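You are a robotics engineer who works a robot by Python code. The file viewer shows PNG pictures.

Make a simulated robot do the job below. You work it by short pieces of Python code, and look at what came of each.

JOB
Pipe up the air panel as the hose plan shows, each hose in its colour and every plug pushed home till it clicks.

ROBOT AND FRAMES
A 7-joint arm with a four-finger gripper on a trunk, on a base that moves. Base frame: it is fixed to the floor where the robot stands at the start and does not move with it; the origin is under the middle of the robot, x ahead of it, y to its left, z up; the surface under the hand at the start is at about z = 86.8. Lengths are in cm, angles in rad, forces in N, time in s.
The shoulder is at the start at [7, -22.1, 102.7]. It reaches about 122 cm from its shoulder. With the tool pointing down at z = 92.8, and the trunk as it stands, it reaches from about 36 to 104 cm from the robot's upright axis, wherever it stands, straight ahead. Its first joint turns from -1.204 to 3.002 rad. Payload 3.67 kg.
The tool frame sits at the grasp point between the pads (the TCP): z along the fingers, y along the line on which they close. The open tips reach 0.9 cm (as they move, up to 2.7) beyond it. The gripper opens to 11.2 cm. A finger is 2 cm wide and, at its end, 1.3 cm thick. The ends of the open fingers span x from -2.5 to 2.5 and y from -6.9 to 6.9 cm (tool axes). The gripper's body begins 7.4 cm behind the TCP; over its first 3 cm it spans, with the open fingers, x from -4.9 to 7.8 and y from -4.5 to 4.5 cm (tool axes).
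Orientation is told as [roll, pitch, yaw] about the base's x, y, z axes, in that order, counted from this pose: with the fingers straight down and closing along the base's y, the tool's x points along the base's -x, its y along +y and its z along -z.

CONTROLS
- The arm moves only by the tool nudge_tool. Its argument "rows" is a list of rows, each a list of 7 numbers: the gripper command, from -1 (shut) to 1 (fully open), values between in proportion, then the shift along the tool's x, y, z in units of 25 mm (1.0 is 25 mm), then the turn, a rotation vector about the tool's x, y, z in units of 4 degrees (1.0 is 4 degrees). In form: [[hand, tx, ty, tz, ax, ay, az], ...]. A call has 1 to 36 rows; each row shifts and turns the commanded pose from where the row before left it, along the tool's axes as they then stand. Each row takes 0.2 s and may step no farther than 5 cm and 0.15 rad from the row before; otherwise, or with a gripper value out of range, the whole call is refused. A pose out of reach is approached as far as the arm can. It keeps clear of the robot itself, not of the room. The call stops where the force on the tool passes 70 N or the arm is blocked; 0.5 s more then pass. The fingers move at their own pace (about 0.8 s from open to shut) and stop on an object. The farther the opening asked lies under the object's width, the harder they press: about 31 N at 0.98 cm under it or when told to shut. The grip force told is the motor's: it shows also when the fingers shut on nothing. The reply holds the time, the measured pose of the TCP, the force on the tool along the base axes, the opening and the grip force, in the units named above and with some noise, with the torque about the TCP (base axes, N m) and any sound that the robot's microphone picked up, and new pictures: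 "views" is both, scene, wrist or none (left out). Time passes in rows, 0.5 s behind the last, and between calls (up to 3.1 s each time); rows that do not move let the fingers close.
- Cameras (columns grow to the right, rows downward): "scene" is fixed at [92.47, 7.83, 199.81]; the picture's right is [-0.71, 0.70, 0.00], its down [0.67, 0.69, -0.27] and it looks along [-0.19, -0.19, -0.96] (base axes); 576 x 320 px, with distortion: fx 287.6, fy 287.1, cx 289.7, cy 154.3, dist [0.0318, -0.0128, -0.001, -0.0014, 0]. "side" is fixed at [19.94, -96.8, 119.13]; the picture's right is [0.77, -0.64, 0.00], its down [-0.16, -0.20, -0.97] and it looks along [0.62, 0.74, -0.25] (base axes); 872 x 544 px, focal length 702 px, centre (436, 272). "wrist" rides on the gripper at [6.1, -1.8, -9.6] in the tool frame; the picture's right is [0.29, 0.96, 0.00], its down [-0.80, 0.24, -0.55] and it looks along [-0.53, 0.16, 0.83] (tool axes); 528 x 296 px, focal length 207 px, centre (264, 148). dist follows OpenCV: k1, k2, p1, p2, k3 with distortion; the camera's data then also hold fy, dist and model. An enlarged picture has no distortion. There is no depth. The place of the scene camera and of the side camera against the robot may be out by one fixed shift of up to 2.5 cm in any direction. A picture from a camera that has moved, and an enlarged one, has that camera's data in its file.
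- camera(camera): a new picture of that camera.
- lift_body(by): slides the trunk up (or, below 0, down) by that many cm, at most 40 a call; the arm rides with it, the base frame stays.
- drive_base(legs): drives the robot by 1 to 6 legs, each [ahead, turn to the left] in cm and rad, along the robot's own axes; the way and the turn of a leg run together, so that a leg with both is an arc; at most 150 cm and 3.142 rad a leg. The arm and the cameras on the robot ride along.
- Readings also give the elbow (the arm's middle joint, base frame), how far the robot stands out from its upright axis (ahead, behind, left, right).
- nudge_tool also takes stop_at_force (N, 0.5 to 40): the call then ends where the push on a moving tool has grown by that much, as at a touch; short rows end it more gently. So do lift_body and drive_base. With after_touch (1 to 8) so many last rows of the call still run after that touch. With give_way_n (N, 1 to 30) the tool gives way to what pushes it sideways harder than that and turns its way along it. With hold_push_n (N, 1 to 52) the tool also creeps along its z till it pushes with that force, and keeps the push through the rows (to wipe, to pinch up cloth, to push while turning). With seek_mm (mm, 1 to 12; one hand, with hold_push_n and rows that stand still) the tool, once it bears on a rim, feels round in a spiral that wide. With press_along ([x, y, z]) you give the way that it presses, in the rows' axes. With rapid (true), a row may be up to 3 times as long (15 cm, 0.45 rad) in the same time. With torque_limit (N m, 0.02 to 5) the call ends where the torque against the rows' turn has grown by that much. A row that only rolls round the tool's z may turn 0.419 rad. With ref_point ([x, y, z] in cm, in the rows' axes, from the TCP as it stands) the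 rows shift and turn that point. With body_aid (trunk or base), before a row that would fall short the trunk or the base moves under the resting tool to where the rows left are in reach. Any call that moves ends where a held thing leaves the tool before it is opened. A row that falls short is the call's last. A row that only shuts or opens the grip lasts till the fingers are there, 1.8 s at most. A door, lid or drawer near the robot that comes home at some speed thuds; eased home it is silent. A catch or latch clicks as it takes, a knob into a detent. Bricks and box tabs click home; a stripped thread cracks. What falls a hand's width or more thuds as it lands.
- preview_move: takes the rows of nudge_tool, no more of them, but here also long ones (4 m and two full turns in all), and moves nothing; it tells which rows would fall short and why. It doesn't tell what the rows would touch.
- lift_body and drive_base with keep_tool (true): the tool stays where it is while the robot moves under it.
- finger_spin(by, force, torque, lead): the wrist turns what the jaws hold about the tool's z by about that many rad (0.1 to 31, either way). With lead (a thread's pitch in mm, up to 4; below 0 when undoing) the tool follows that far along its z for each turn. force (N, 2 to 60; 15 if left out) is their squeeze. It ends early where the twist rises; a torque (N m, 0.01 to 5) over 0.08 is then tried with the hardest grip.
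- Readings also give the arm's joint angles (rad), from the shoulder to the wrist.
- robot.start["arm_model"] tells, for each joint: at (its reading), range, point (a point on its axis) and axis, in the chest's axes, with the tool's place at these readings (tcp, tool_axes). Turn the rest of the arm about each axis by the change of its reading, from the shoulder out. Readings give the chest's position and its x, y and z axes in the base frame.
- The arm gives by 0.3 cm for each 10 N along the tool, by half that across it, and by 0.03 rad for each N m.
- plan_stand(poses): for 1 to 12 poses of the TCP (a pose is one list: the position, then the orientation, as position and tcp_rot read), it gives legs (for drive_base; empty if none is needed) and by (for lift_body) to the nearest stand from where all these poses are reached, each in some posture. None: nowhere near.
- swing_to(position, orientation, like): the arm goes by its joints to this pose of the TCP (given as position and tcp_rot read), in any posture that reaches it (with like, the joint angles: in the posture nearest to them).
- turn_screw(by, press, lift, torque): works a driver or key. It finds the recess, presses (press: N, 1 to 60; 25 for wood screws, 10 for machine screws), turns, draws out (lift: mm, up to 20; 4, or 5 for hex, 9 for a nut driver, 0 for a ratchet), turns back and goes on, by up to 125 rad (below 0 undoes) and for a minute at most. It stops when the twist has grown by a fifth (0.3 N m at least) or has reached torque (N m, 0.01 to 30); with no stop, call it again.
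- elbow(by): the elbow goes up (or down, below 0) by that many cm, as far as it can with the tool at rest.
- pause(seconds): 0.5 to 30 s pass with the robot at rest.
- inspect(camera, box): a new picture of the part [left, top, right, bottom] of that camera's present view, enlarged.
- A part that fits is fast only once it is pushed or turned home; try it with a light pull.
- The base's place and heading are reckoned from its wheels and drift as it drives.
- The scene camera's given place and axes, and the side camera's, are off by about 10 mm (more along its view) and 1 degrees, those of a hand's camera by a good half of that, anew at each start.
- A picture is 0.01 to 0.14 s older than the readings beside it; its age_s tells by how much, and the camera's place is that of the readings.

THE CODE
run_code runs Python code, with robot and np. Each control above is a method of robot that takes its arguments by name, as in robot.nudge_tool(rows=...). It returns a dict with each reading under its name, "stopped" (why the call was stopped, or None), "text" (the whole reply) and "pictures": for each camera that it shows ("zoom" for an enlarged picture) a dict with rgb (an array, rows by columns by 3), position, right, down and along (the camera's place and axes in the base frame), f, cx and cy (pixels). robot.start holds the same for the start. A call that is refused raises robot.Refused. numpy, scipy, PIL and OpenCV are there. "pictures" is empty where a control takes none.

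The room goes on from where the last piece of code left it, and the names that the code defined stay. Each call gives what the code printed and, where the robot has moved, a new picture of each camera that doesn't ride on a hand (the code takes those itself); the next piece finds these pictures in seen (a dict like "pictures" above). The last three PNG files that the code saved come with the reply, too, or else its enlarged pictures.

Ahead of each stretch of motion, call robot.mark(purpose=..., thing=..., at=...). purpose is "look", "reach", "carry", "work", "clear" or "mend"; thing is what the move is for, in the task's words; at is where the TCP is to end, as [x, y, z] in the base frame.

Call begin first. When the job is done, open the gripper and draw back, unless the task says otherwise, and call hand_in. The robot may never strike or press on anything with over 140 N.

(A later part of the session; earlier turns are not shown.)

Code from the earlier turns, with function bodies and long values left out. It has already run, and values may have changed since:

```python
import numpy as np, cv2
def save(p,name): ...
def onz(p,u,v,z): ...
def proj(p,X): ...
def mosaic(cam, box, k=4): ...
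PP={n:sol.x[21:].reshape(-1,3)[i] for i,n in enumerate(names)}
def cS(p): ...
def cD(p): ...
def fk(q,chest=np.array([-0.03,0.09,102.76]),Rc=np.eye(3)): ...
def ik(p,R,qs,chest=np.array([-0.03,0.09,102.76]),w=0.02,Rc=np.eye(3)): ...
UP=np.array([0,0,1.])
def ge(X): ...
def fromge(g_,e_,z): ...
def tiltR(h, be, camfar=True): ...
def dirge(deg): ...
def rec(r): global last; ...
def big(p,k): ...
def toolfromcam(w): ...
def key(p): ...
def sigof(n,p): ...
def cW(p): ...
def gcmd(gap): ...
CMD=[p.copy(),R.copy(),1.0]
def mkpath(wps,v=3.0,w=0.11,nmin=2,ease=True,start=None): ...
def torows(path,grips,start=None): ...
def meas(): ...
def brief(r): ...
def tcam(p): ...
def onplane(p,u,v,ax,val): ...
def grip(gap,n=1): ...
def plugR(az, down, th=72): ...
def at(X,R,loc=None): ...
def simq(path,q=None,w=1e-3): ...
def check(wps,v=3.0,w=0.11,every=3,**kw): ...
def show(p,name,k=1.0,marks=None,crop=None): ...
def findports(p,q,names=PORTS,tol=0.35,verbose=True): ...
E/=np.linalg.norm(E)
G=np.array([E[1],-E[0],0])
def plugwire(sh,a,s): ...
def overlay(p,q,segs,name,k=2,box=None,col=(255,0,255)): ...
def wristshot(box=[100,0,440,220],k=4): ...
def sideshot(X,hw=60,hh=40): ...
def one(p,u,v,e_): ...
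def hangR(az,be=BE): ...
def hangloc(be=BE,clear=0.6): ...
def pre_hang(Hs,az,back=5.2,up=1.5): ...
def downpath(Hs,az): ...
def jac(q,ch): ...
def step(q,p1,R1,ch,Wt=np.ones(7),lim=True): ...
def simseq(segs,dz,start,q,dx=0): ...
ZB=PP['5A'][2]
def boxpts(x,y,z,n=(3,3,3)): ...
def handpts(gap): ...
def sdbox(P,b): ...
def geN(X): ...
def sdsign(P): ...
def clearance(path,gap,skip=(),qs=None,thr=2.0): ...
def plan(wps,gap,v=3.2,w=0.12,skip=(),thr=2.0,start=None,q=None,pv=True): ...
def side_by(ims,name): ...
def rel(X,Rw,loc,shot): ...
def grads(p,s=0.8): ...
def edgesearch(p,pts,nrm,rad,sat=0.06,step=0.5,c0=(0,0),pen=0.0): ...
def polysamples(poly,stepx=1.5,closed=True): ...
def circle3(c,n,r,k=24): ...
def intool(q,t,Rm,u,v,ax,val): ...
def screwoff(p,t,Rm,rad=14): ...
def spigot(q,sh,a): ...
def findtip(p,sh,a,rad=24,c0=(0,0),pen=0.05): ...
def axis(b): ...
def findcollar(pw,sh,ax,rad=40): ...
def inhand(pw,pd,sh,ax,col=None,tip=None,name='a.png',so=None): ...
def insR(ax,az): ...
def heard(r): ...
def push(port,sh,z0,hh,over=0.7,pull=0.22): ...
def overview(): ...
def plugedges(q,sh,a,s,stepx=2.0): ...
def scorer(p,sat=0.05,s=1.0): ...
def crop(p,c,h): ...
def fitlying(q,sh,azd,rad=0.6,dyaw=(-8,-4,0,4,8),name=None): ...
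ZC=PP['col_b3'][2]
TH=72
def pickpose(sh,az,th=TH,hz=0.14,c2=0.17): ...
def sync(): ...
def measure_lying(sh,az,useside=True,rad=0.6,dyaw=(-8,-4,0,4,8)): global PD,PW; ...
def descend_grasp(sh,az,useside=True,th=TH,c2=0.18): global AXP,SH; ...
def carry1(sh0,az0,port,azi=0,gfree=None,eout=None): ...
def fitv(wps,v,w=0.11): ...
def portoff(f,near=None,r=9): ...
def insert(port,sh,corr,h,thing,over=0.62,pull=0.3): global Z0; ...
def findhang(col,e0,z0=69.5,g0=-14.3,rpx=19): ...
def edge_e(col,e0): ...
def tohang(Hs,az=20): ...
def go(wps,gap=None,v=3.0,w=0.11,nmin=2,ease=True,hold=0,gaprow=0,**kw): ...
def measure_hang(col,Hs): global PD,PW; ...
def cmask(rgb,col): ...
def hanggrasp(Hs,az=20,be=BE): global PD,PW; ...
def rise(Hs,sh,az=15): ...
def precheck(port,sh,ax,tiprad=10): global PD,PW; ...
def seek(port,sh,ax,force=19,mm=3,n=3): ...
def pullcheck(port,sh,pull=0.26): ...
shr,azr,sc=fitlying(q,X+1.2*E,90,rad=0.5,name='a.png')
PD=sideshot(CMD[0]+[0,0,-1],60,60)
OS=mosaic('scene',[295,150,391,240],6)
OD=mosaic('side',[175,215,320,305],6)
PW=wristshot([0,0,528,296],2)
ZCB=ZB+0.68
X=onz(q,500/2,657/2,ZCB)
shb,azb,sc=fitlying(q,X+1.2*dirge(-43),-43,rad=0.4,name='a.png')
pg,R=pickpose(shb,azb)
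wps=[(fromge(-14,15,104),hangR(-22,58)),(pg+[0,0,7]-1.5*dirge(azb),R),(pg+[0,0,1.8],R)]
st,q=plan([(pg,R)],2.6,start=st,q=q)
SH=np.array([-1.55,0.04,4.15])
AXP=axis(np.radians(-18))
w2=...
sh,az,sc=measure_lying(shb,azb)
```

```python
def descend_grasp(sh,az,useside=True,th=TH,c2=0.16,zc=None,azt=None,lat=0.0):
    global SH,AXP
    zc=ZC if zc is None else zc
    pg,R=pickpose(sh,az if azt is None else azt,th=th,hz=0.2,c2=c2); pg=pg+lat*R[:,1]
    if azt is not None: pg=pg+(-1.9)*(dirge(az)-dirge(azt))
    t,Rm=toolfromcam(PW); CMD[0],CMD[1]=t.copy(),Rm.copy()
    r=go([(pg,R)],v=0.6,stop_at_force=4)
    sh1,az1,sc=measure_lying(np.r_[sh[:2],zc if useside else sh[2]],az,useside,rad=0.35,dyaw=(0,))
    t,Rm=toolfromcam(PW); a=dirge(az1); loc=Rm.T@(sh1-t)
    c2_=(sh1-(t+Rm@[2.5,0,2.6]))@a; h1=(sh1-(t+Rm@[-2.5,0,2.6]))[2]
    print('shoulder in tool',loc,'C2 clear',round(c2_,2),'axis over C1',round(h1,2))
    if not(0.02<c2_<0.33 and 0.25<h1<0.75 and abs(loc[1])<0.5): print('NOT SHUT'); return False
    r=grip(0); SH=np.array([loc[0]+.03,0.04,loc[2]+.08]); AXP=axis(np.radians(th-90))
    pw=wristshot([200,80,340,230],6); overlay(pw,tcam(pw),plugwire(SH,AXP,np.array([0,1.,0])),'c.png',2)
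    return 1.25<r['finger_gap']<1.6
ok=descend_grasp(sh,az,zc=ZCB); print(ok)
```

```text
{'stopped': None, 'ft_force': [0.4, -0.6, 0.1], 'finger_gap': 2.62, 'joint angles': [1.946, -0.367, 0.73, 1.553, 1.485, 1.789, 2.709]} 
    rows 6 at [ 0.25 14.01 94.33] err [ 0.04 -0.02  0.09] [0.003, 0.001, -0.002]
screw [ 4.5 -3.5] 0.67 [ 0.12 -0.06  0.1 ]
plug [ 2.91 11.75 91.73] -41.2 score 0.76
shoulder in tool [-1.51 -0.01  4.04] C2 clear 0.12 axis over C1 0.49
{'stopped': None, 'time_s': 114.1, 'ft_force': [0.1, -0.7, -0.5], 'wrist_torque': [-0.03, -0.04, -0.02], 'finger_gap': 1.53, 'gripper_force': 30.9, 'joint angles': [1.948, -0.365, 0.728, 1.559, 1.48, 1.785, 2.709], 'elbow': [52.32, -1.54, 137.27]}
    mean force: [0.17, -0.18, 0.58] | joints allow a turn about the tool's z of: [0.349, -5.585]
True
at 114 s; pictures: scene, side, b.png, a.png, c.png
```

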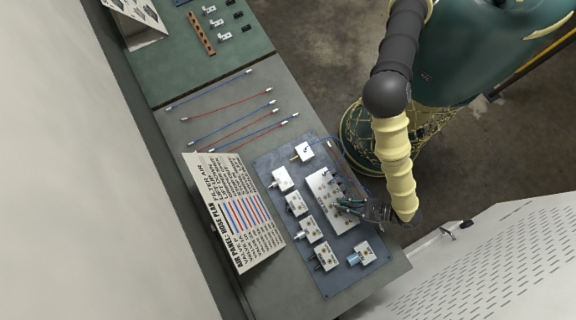

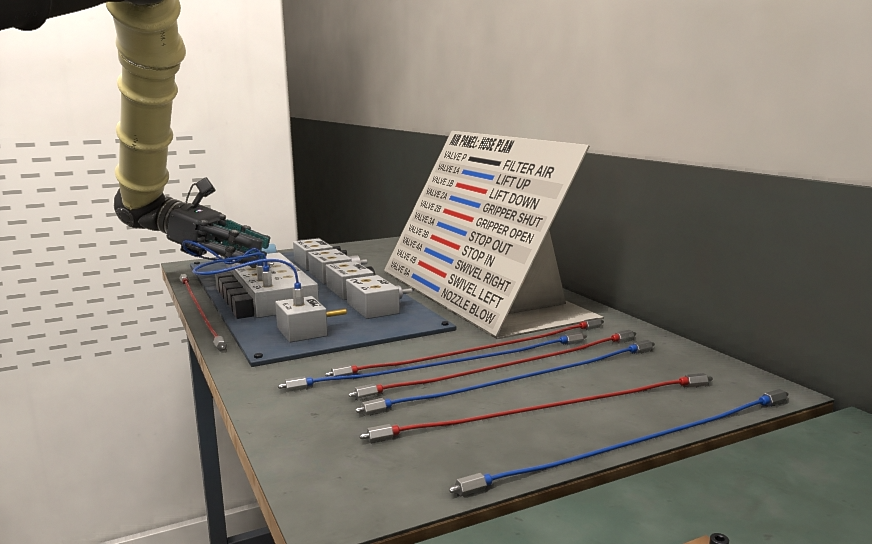

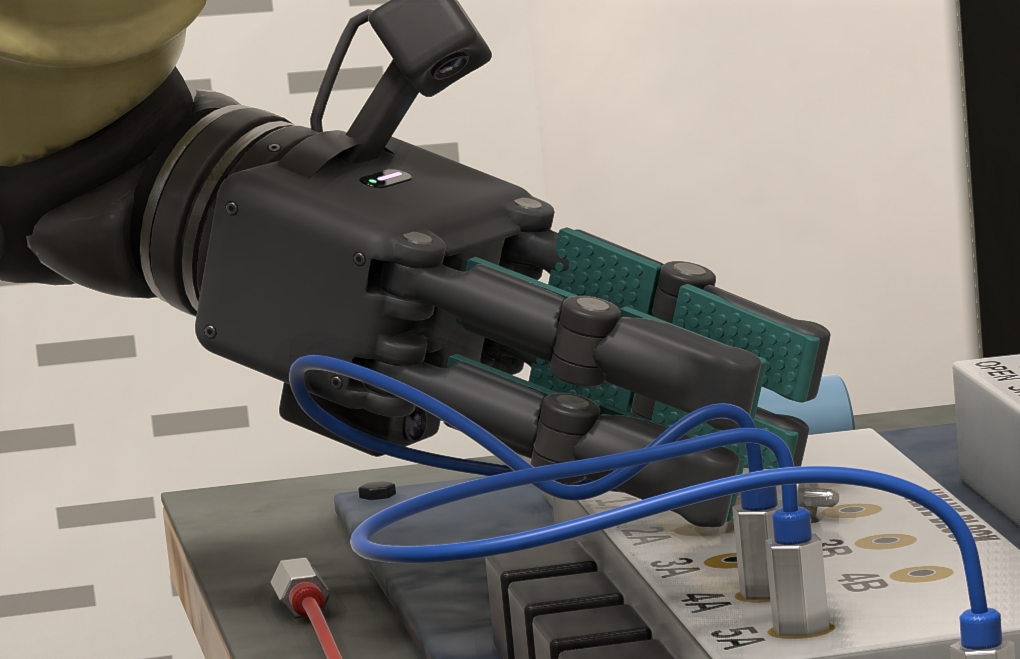

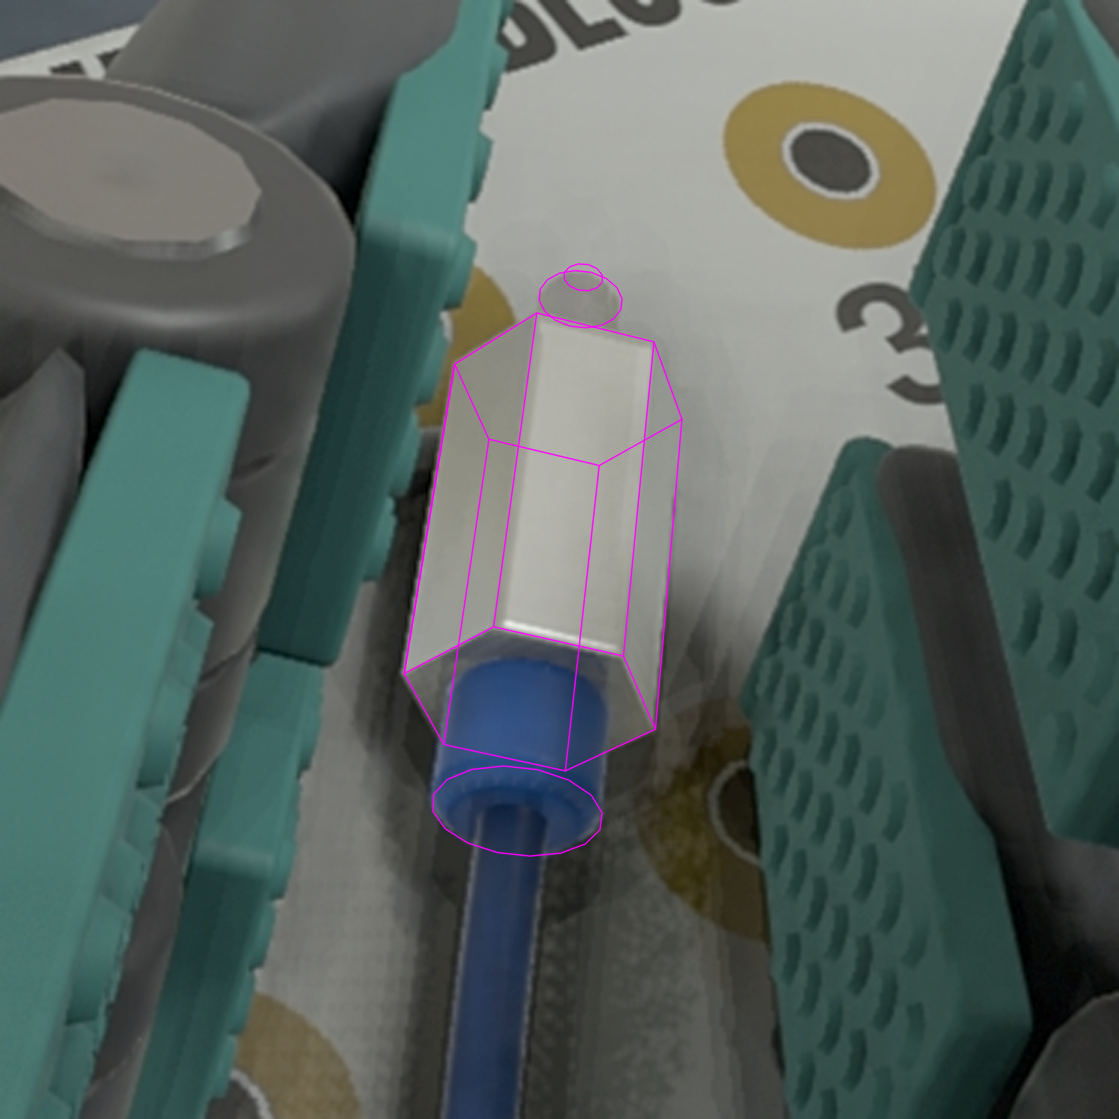

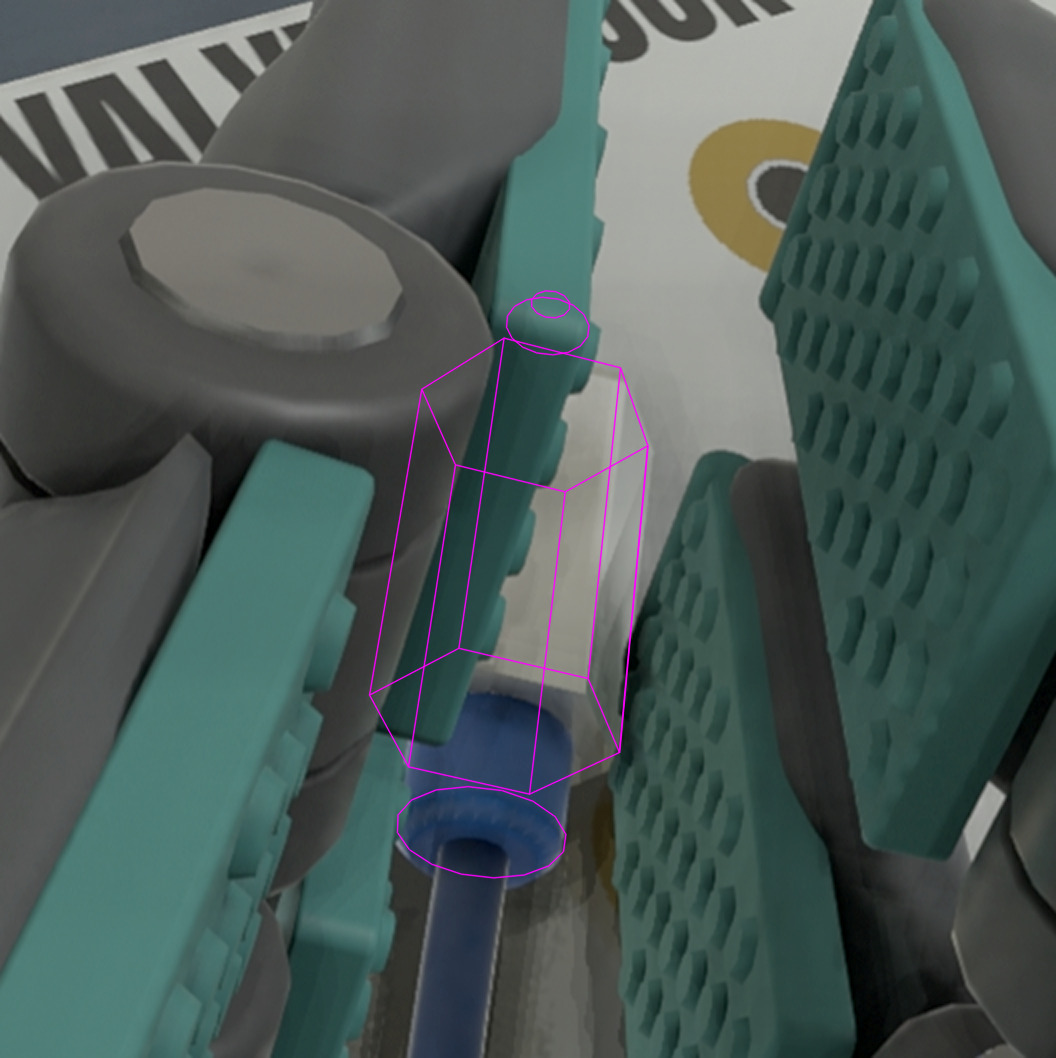

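```python
sync(); SH=SH-[0.02,0,0.04]; R=insR(AXP,25)
wps=[at(shb+[0,0,3.5],plugR(azb,3)),at(fromge(3,10,104),plugR(-30,30)),at(fromge(5,2,114),plugR(-10,60)),at(fromge(9,-7,110),plugR(15,82)),at(fromge(13,-2,99),R)]
plan(wps,1.5,v=2.6,thr=3)
robot.mark(purpose='mend',thing='blue hose, second plug back to SWIVEL RIGHT',at=at(PP['RIGHT'],R)[0].tolist())
r=go(wps,v=2.6)
def fithand(sh,ax,**kw):
    global PW,PD
    PW=wristshot([180,80,360,220],6); t,Rm=toolfromcam(PW); PD=sideshot(t+Rm@[0,0,-4],85,75); return inhand(PW,PD,sh,ax,name='c.png',**kw)
OD,OS=overview(); SH1,AX1=fithand(SH,AXP)
```

```text
24 rows; end q [1.8  0.38 1.22 1.32 2.04 1.62 0.67] margin 0.05 j 2 err 0.0 step 0.15 min|q6| 1.4 elb [ 56. -38. 132.]
   near: {('finger', 'vb'): (0.98, 0), ('finger', 'sol'): (2.75, 0), ('knuckle', 'vb'): (2.23, 0)}
    every row is in reach
{'stopped': None, 'ft_force': [0.2, 0.7, 0.7], 'finger_gap': 1.53, 'joint angles': [1.801, 0.375, 1.216, 1.319, 2.044, 1.614, 0.677]} 
    rows 25 at [ 15.47  -0.81 102.71] err [0.04 0.   0.29] [-0.004, -0.002, -0.005]
in hand [-1.48  0.02  4.09] angle -21.7 screw [0.5 5. ] [0.79 1.   0.71] cost 0.73
at 120 s; pictures: scene, side, a.png, b.png, c.png
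```

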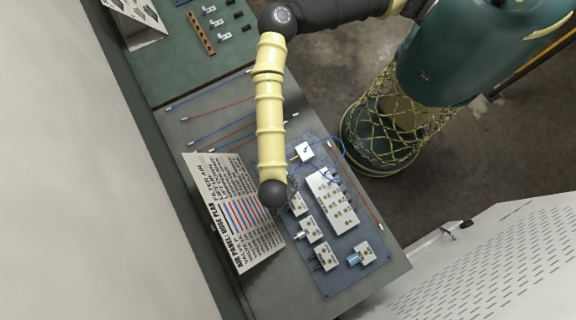

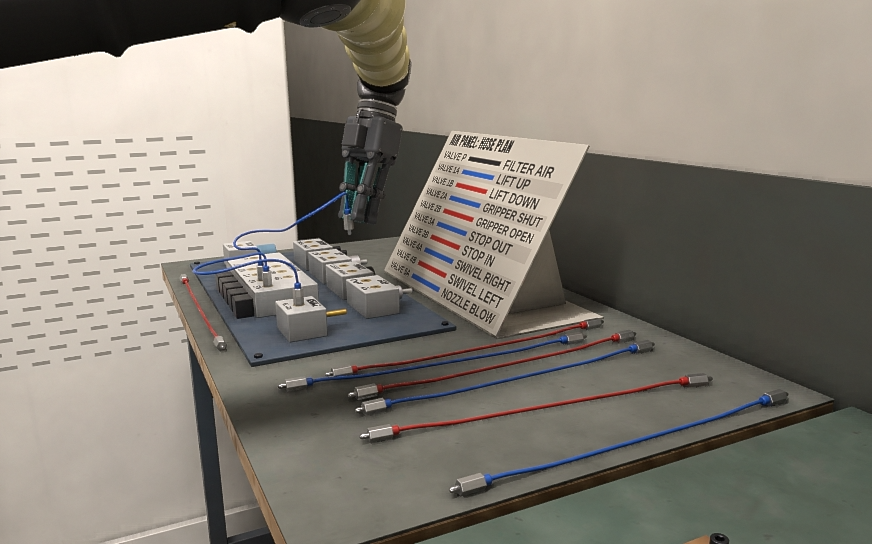

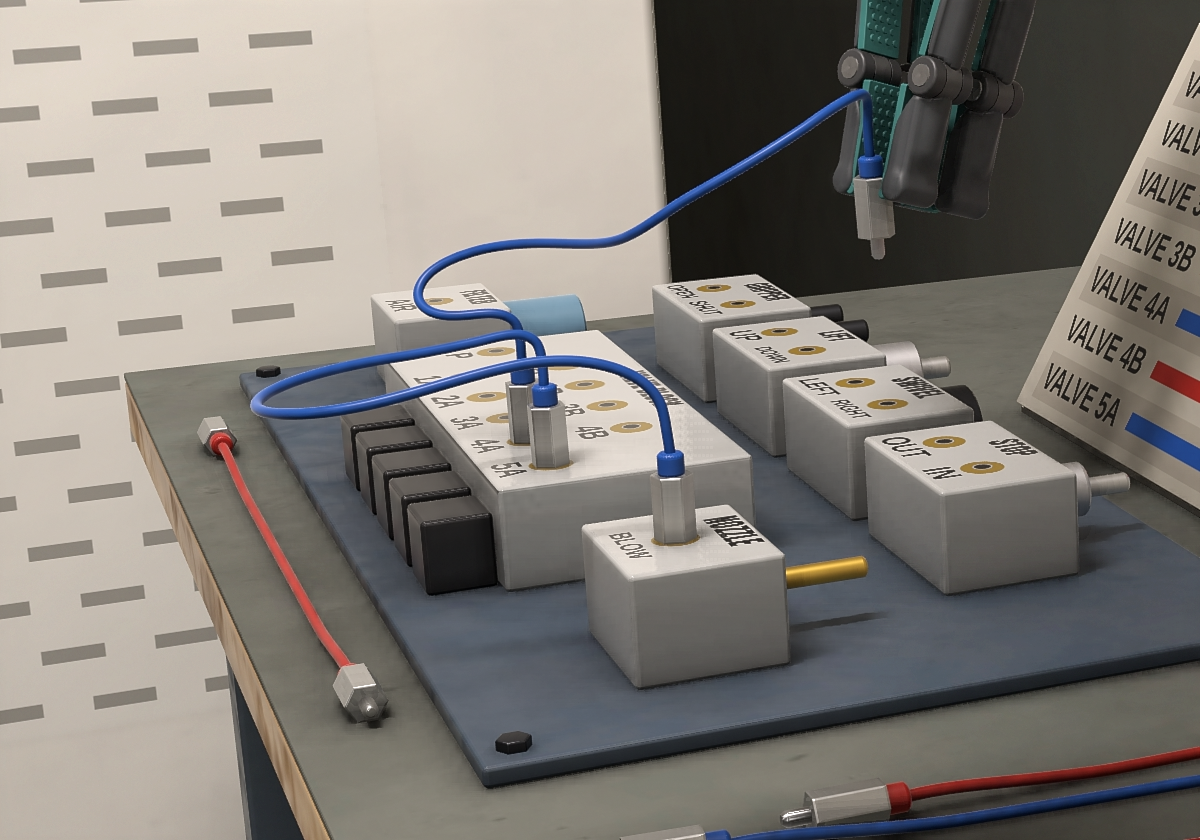

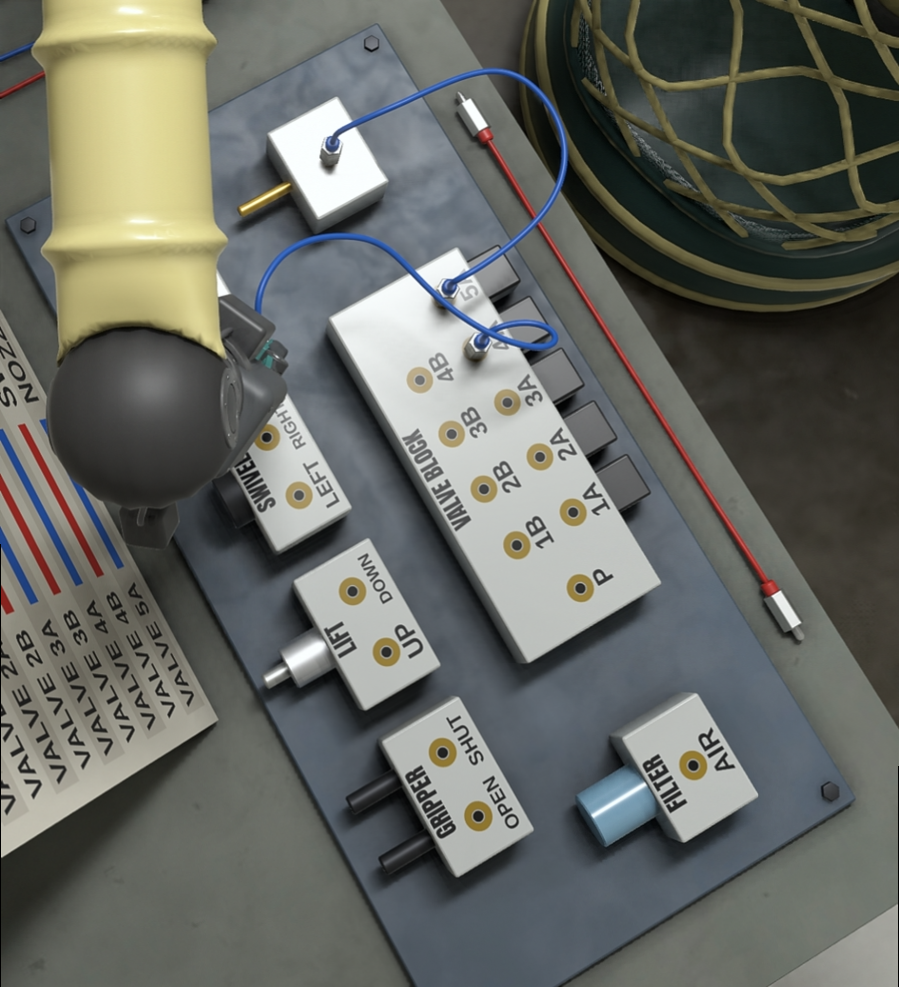

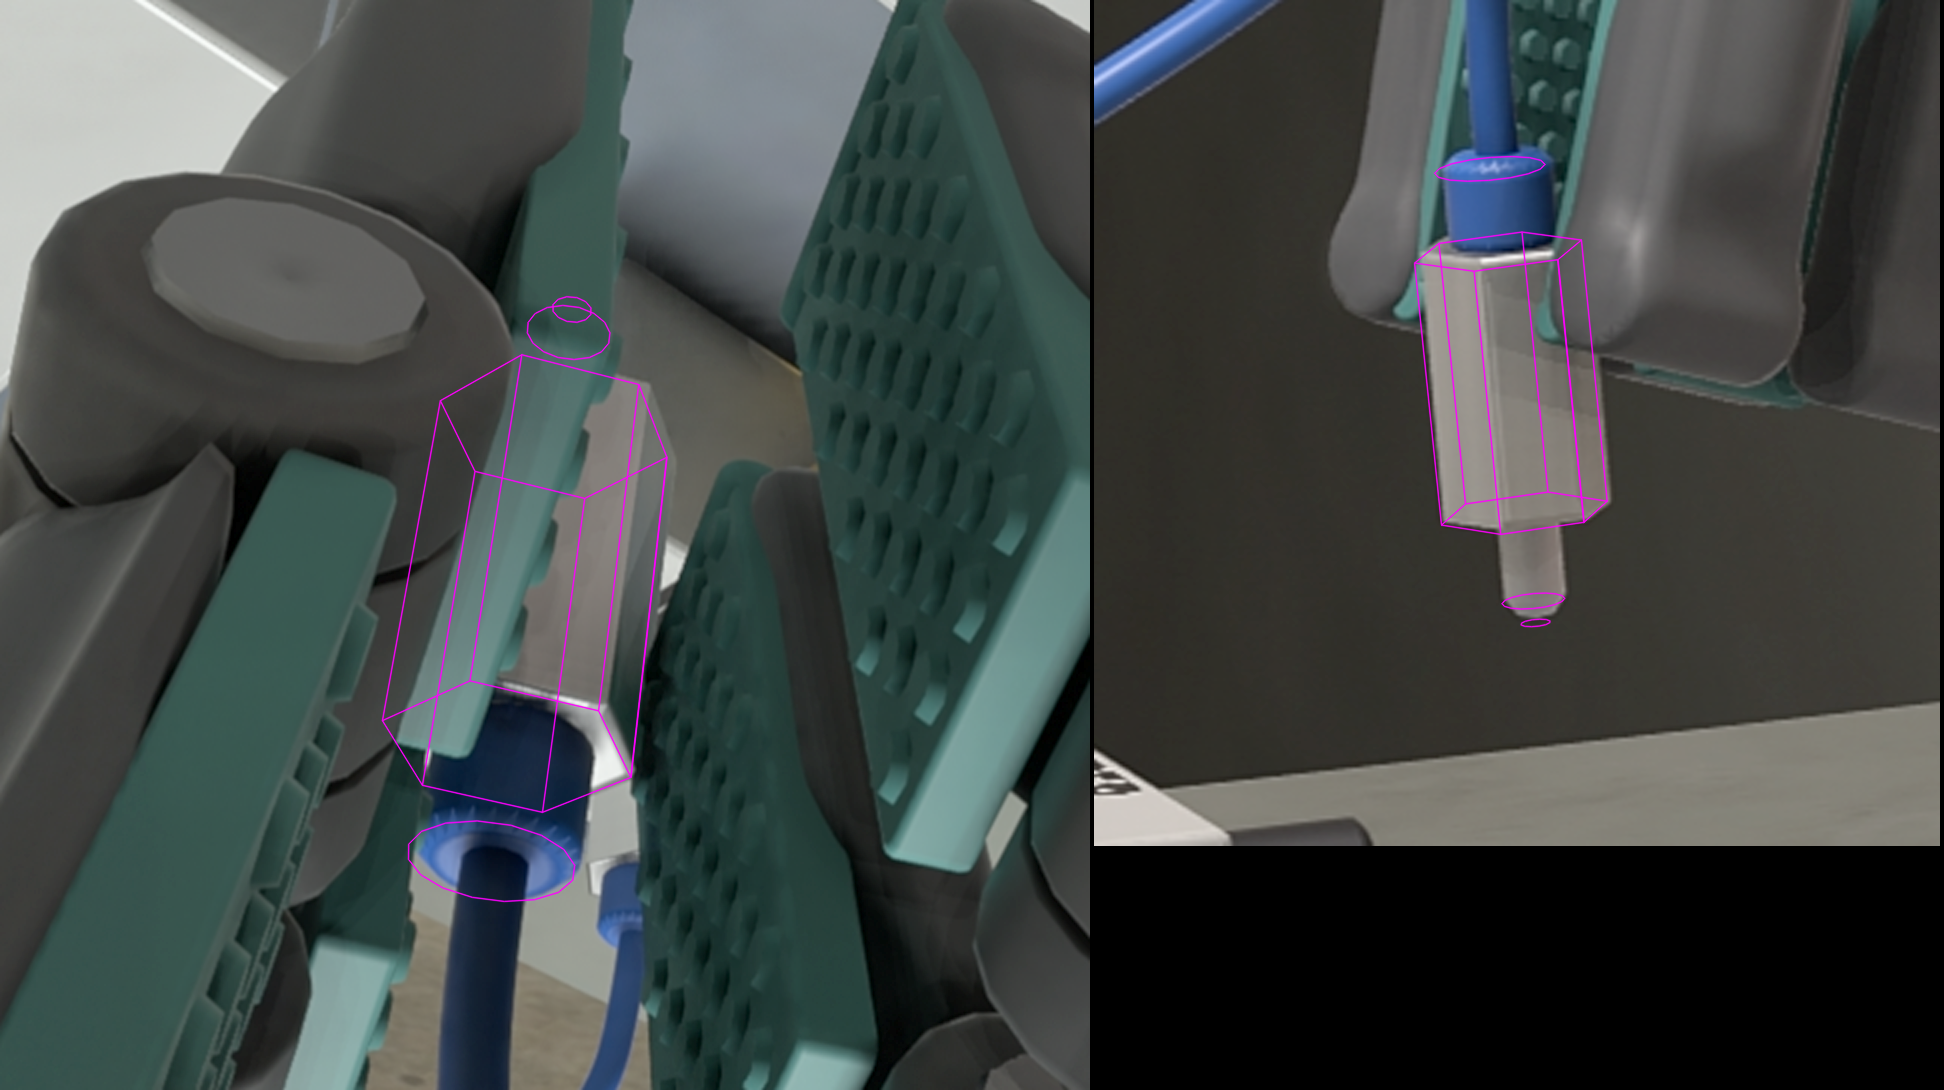

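```python
SH1=np.array([-1.5,0.06,4.09]); AX1=axis(np.radians(-19.5)); R=insR(AX1,20); sync()
r=go([at(PP['RIGHT']+[0,0,4]-.6*E,R,SH1),at(PP['RIGHT']+[0,0.1,1.9],R,SH1)],v=1.6)
corr,hh,cw=precheck('RIGHT',SH1,AX1)
```

```text
{'stopped': None, 'ft_force': [0.0, -1.1, -0.3], 'finger_gap': 1.53, 'joint angles': [1.71, 0.271, 1.199, 1.159, 2.054, 1.581, 0.695]} 
    rows 8 at [17.17  3.56 96.22] err [-0.06  0.07 -0.08] [0.001, -0.002, 0.005]
ports seen {'3A': [-0.05, 0.02], '2A': [-0.04, 0.02], '3B': [-0.03, 0.01], '2B': [-0.03, 0.02], 'IN': [-0.01, -0.01], 'LEFT': [-0.02, 0.01], 'DOWN': [-0.01, -0.01]}
wrist: tip-port [-0.03  0.16] tilt [0.1  0.06] screw [1. 1.] 0.83
side: lateral -0.08 (wrist says -0.11 ) n [ 0.84 -0.54] shoulder height 1.8 (arm says 1.78 ) score 0.78
correction [ 0.02 -0.15]
at 122 s; pictures: scene, side, b.png, a.png
```

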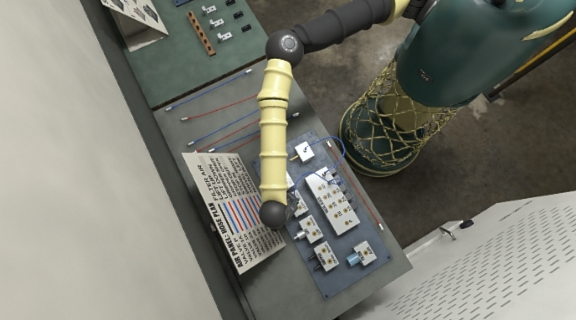

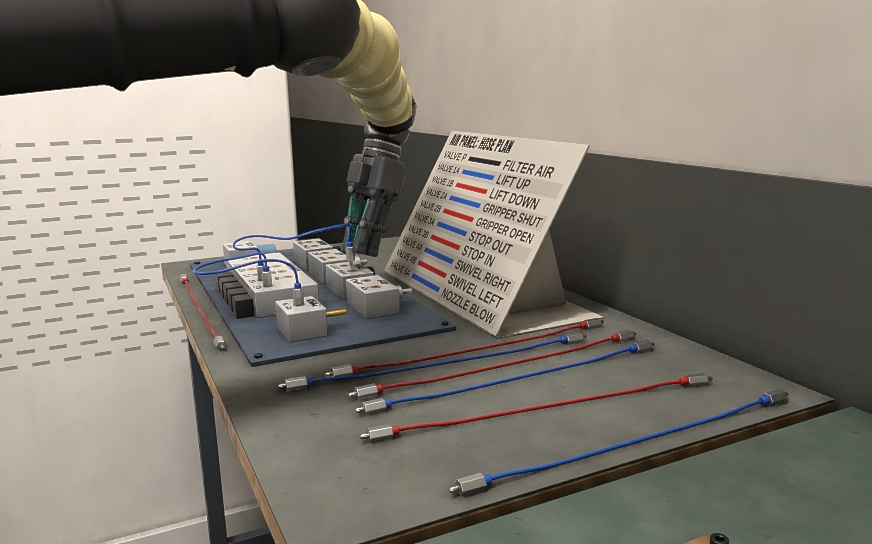

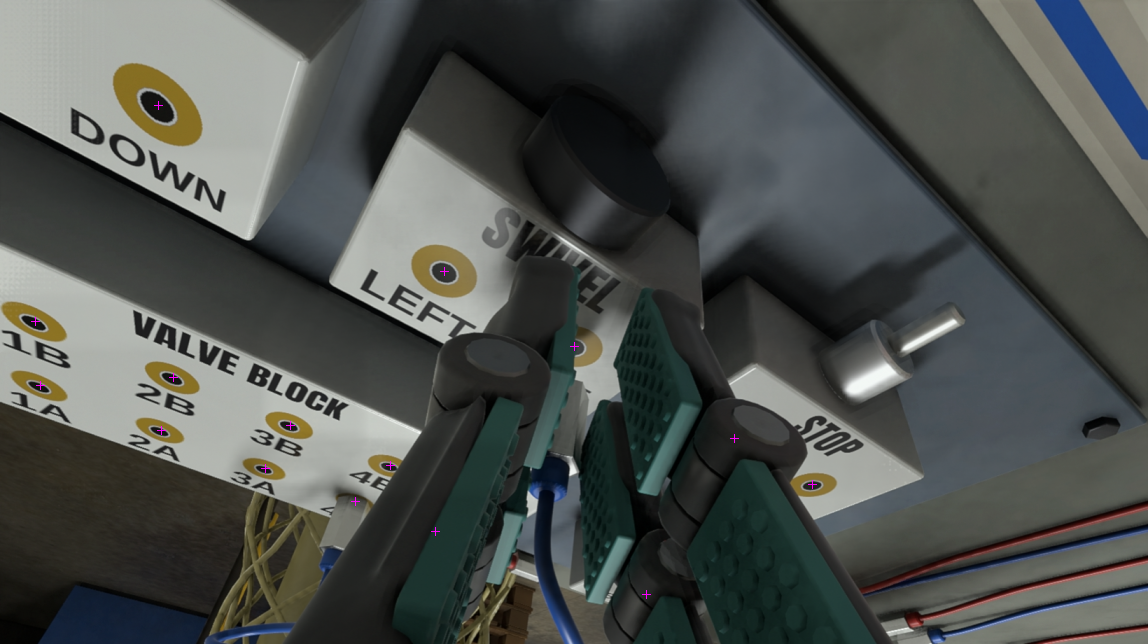

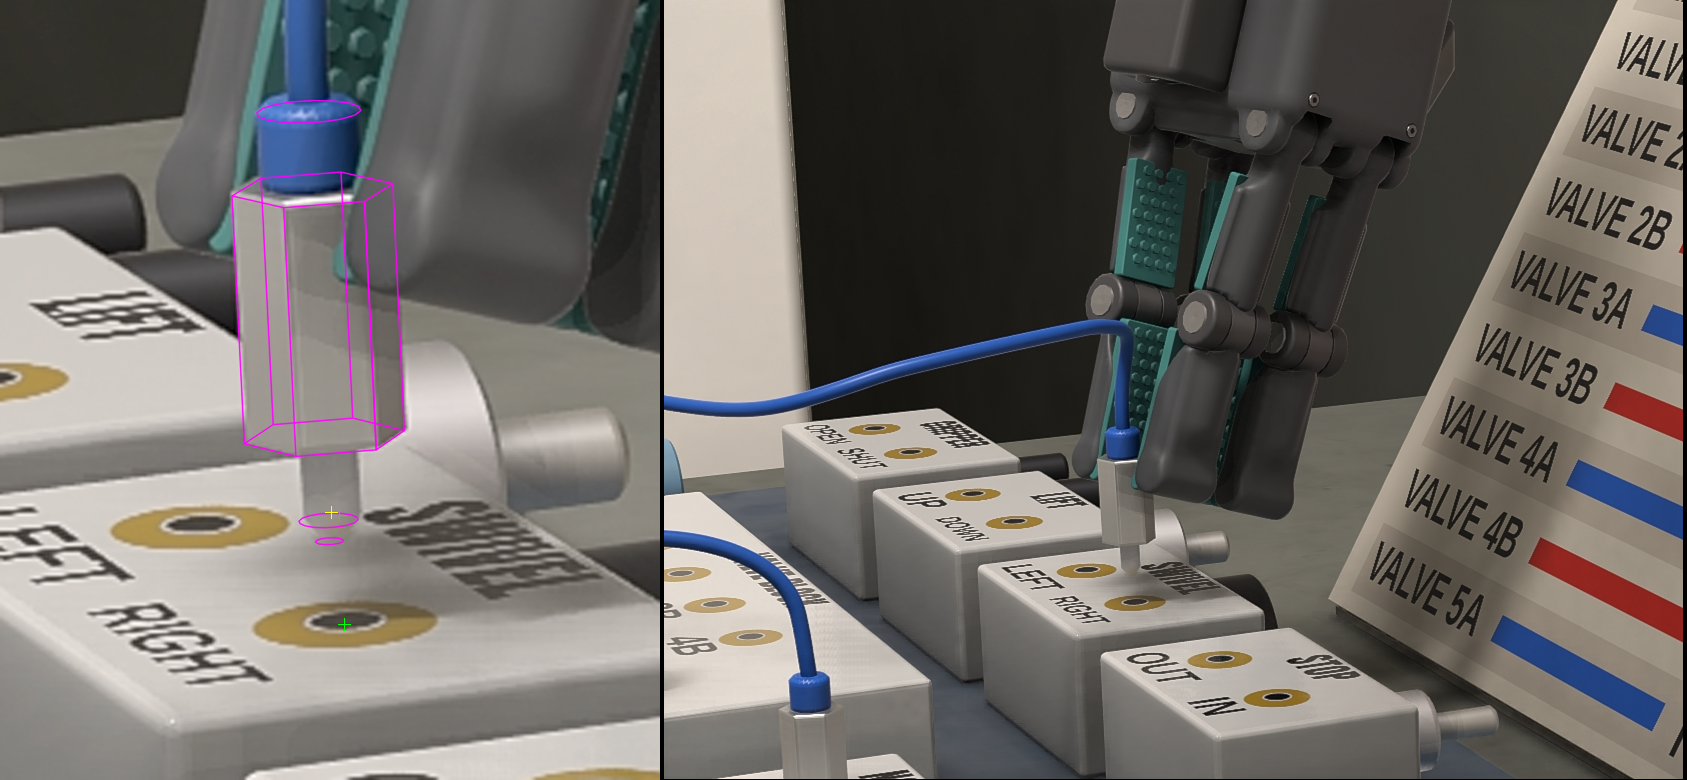

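```python
def insert(port,sh,ax,corr,h,thing,purpose='work'):
    R=CMD[1].copy(); p0=CMD[0]+np.r_[corr,0]
    robot.mark(purpose=purpose,thing=thing,at=(p0-[0,0,h]).tolist())
    r=go([(p0-[0,0,h-1.08],R)],v=0.4,ease=False)
    r=seek(port,sh,ax); sync()
    if 'snap' not in heard(r) or 'pop' in heard(r): print('NO SNAP'); return False
    return pullcheck(port,sh)
ok=insert('RIGHT',SH1,AX1,corr,hh,'blue hose, second plug pushed into SWIVEL RIGHT'); print(ok)
PD=sideshot(PP['RIGHT']+[0,0,2],45,35); show(PD,'a.png',1.0)
```

```text
{'stopped': None, 'ft_force': [-0.4, 0.8, 0.3], 'finger_gap': 1.53, 'joint angles': [1.703, 0.272, 1.196, 1.159, 2.051, 1.573, 0.693]} 
    rows 2 at [17.12  3.39 95.56] err [-0.17  0.06 -0.03] [0.001, -0.003, 0.004]
{'stopped': 'stopped in row 3: it sank and bears again, or is held from two sides; the commanded pose is now the measured one', 'time_s': 126.1, 'ft_force': [-1.0, -1.7, 0.7], 'wrist_torque': [0.0, -0.02, 0.04], 'finger_gap': 1.53, 'gripper_force': 31.2, 'joint angles': [1.674, 0.239, 1.194, 1.084, 2.082, 1.632, 0.653], 'elbow': [58.05, -31.17, 126.09]}
    mean force: [0.5, -0.43, 7.58] | joints allow a turn about the tool's z of: [2.618, -3.665] | the tool went since the first touch: [0.16, 0.02, -0.79] | heard: snap | stopped in row 3: it sank and bears again, or is held from two sides; the commanded pose is now the measured one
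moved [ 0.25  0.07 -1.28] shoulder [-0.12  0.05  0.08]
{'stopped': None, 'ft_force': [-1.8, 0.3, -3.7], 'finger_gap': 1.53, 'joint angles': [1.676, 0.243, 1.194, 1.089, 2.082, 1.628, 0.654]} 
    rows 3 at [17.33  3.51 94.29] err [-0.01 -0.01 -0.28] [0.001, -0.002, -0.001]
pull [-0.89, 0.08, -4.31] rose by -0.0
True
at 127 s; pictures: scene, side, a.png
```

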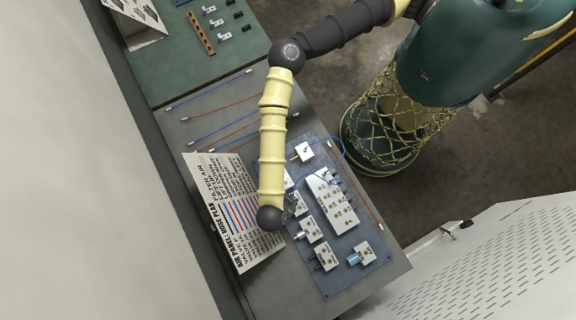

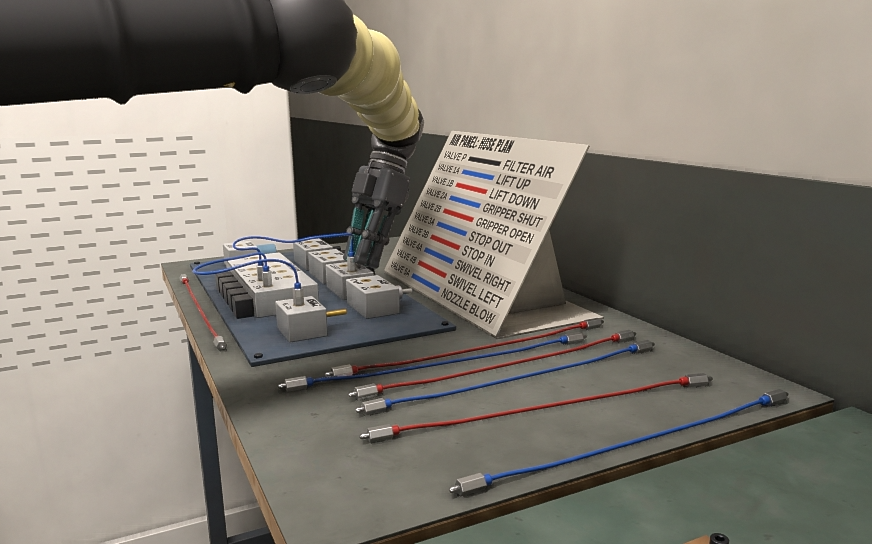

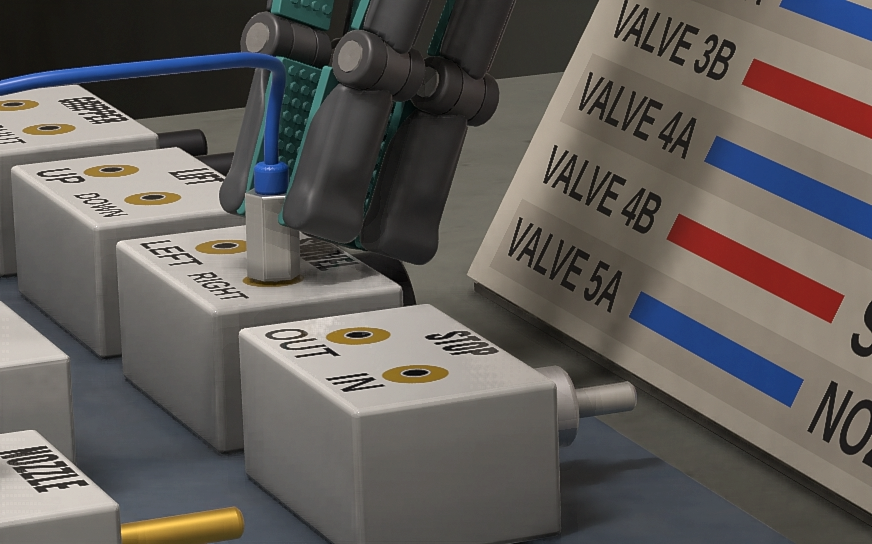

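```python
def seatview(ports,k=5,name='a.png'):
    ims=[]
    for n in ports:
        pd=sideshot(PP[n]+[0,0,1.5],30,25); q=cD(pd); c=proj(q,PP[n]); box=[c[0]-45,c[1]-135,c[0]+45,c[1]+25]
        ims.append(overlay(pd,q,[[PP[n]-UP*0,PP[n]+UP*.01]]+[circle3(PP[n]+UP*2.36,UP,.70,24)+[circle3(PP[n]+UP*2.36,UP,.70,24)[0]]],None,k,box=box))
    side_by(ims,name)
seatview(['RIGHT','5A','BLOW','4A'],4)
t,Rm=meas(); print(np.degrees(Rm@AX1))
```

```text
[ -3.65  -0.3  -57.18]
at 127 s; pictures: a.png
```

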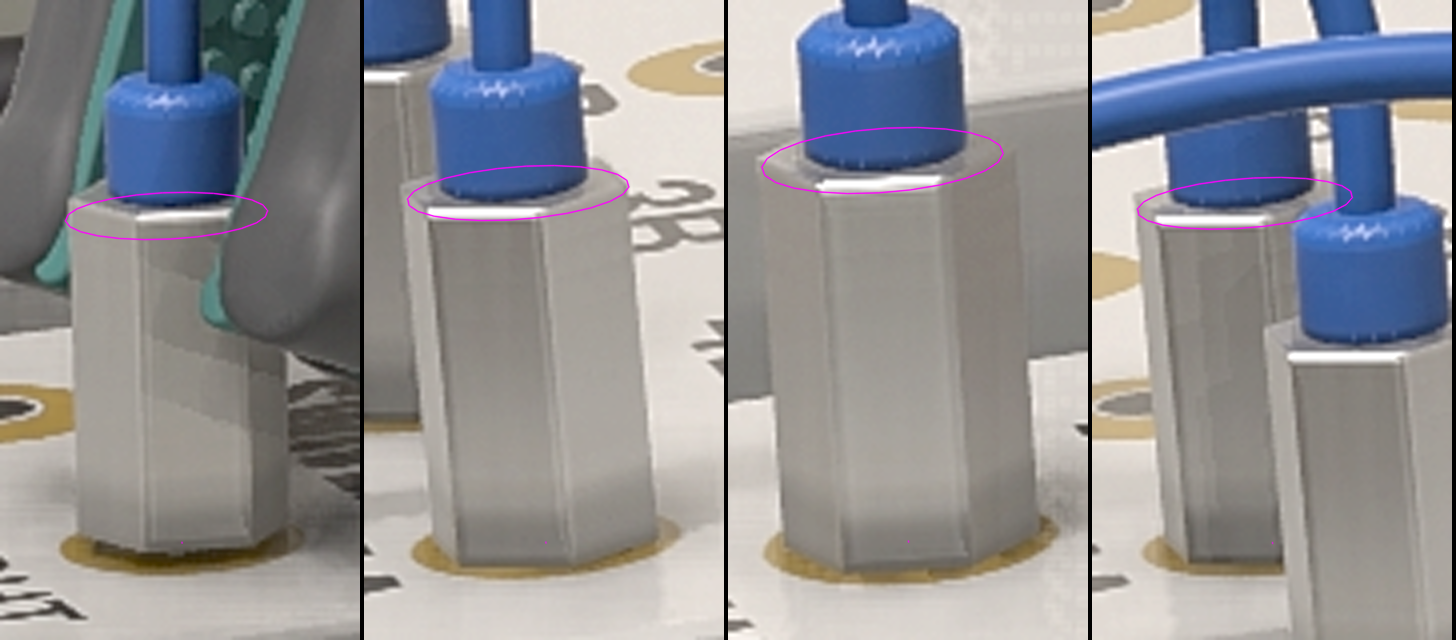

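```python
t,Rm=meas(); S0=t+Rm@SH1; CMD[0]=CMD[0]; off=CMD[0]-t
R=insR(axis(np.radians(-19)),20)
r=go([(S0-[0,0,0.1]-R@SH1+off*[0,0,0],R),(S0-[0,0,0.75]-R@SH1,R)],v=0.25,w=0.02,ease=False,stop_at_force=20)
seatview(['RIGHT','5A'],4); t,Rm=meas(); print(np.degrees(Rm@AX1),t+Rm@SH1-PP['RIGHT'])
```

```text
{'stopped': None, 'ft_force': [-0.2, -2.1, 14.2], 'finger_gap': 1.53, 'joint angles': [1.689, 0.265, 1.189, 1.147, 2.051, 1.566, 0.689]} 
    rows 7 at [17.31  3.28 94.42] err [ 0.16 -0.18  0.67] [-0.002, 0.01, 0.001]
[ -0.06  -0.09 -57.3 ] [ 0.   -0.15  0.02]
at 129 s; pictures: scene, side, a.png
```

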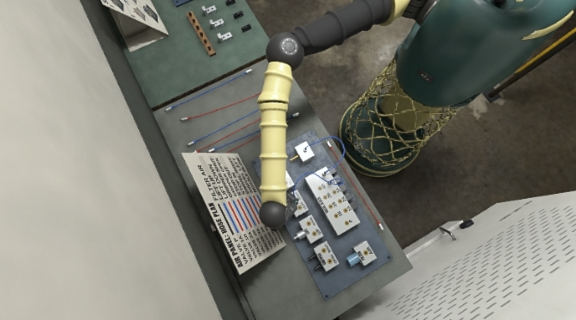

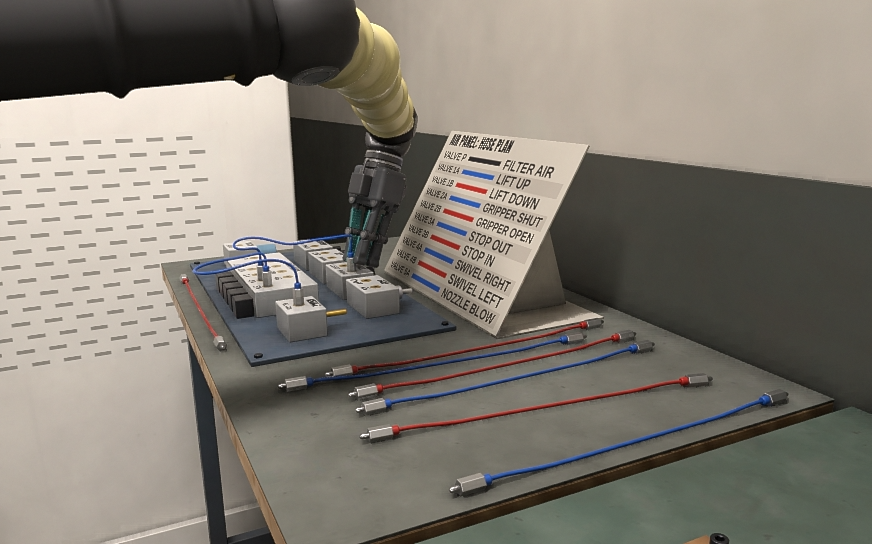

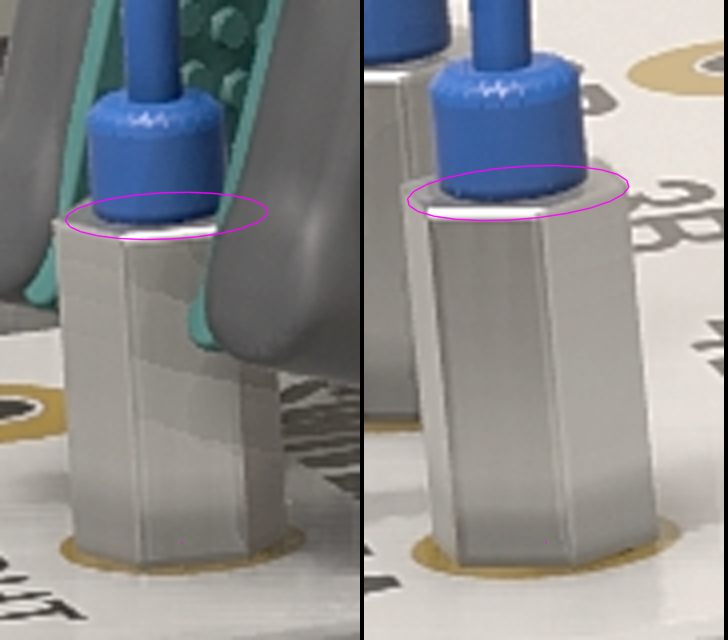

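```python
t,Rm=meas()
r=go([(CMD[0]+[0,0,t[2]-CMD[0][2]+0.28],CMD[1])],v=0.5,ease=False,hold=2); print(r.get('mean force'))
if r['mean force'][2]<-2 and not heard(r):
    robot.mark(purpose='clear',thing='blue hose, plug in SWIVEL RIGHT',at=(CMD[0]+[0,0,10]).tolist())
    r=grip(2.6); sync(); p0=CMD[0].copy()
    pg,R=pickpose(shr,86); pg=pg-0.2*G
    wps=[(p0+[0,0,4]+0.8*G,CMD[1]),(p0+[0,0,10]+0.5*G+3*E,tiltR(dirge(20),-8)),(fromge(6,16,106),hangR(40,30)),(fromge(-5,22,100),hangR(70,58)),(pg+[0,0,4.5]-1*E,R),(pg+[0,0,1.8],R)]
    plan(wps,2.6,skip=('RIGHT',))
```

```text
{'stopped': None, 'ft_force': [-1.9, 0.4, -4.0], 'finger_gap': 1.53, 'joint angles': [1.695, 0.272, 1.189, 1.164, 2.044, 1.553, 0.7]} 
    rows 4 at [17.32  3.39 94.34] err [ 0.19 -0.07 -0.37] [-0.0, -0.002, -0.001]
[-1.41, 0.9, -3.77]
{'stopped': None, 'time_s': 130.9, 'ft_force': [0.2, 0.6, 0.2], 'wrist_torque': [0.01, 0.01, -0.02], 'finger_gap': 2.57, 'gripper_force': 0.0, 'joint angles': [1.695, 0.272, 1.189, 1.162, 2.046, 1.553, 0.698], 'elbow': [57.83, -32.97, 126.92]}
    mean force: [-0.44, 0.29, -0.65] | joints allow a turn about the tool's z of: [2.618, -3.665]
22 rows; end q [1.31 0.42 1.36 1.94 0.04 0.33 1.28] margin 0.41 j 6 err 0.0 step 0.16 min|q6| 0.33 elb [ 54. -40. 109.]
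   near: {('finger', 'act'): (1.2, 0), ('body', 'sol'): (1.07, 21), ('finger', 'table'): (1.94, 21), ('finger', 'plate'): (1.19, 21)}
    every row is in reach
at 131 s; pictures: scene, side
```

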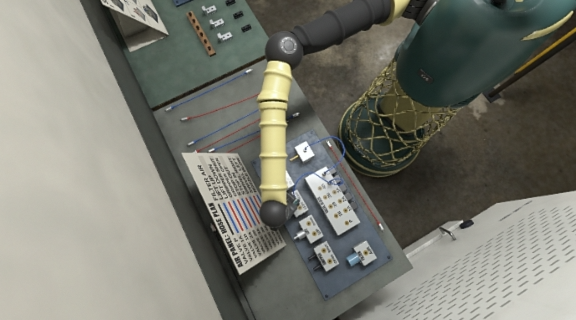

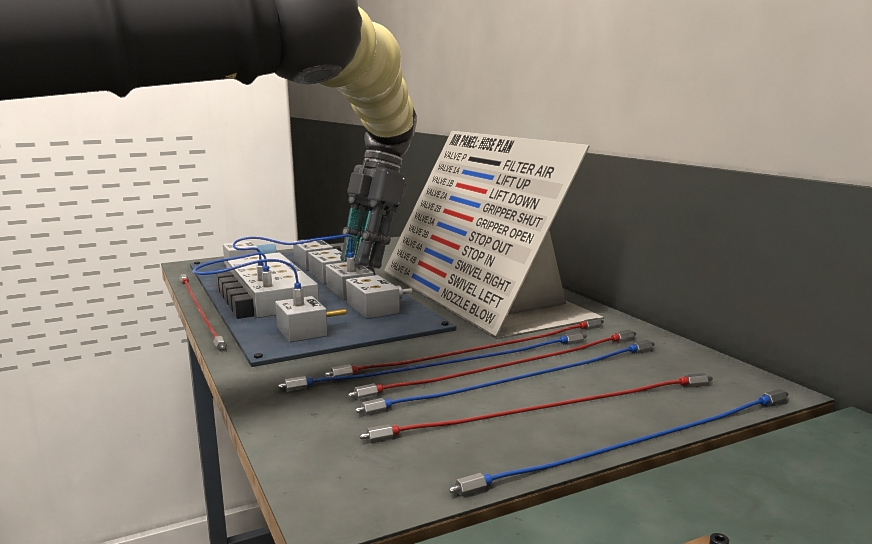

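```python
r=go([(p0+[0,0,4]+0.8*G,CMD[1]),(p0+[0,0,10]+0.5*G+1.5*E,CMD[1])],v=2.2)
def swingplan(p_,R_,like,gap,n=14,thr=3):
    ch=np.array(last['chest position']); qa=np.array(last['joint angles']); qt,er=ik(p_,R_,np.array(like),ch,w=0.003)
    qs=[qa+(qt-qa)*s for s in np.linspace(0,1,n)]; path=[fk(q,ch)[:2] for q in qs]
    print('q',qt,round(er,4),'elb',fk(qt,ch)[2][3].round(0)); print([ge(a).round(0).tolist() for a,b in path[::2]]); print(clearance(path,gap,(),qs,thr)); return qt
pp=pg+[0,0,6]-1*E
qt=swingplan(pp,R,[1.9,0.2,0.7,1.95,-0.8,0.7,2.45],2.6)
OD,OS=overview()
```

```text
{'stopped': None, 'ft_force': [0.5, 0.0, -0.1], 'finger_gap': 2.57, 'joint angles': [1.791, 0.25, 1.227, 1.126, 2.105, 1.66, 0.702]} 
    rows 7 at [ 17.62   4.78 104.49] err [-0.22 -0.04  0.17] [0.001, -0.0, 0.002]
q [ 1.89  0.18  0.79  1.99 -0.76  0.58  2.58] 0.0 elb [ 57. -29. 136.]
[[18.0, 5.0, 105.0], [23.0, 4.0, 101.0], [26.0, 7.0, 100.0], [27.0, 12.0, 101.0], [21.0, 19.0, 102.0], [11.0, 25.0, 101.0], [-3.0, 26.0, 98.0]]
{('finger', 'sign'): (2.7, 4)}
at 133 s; pictures: scene, side, a.png, b.png
```

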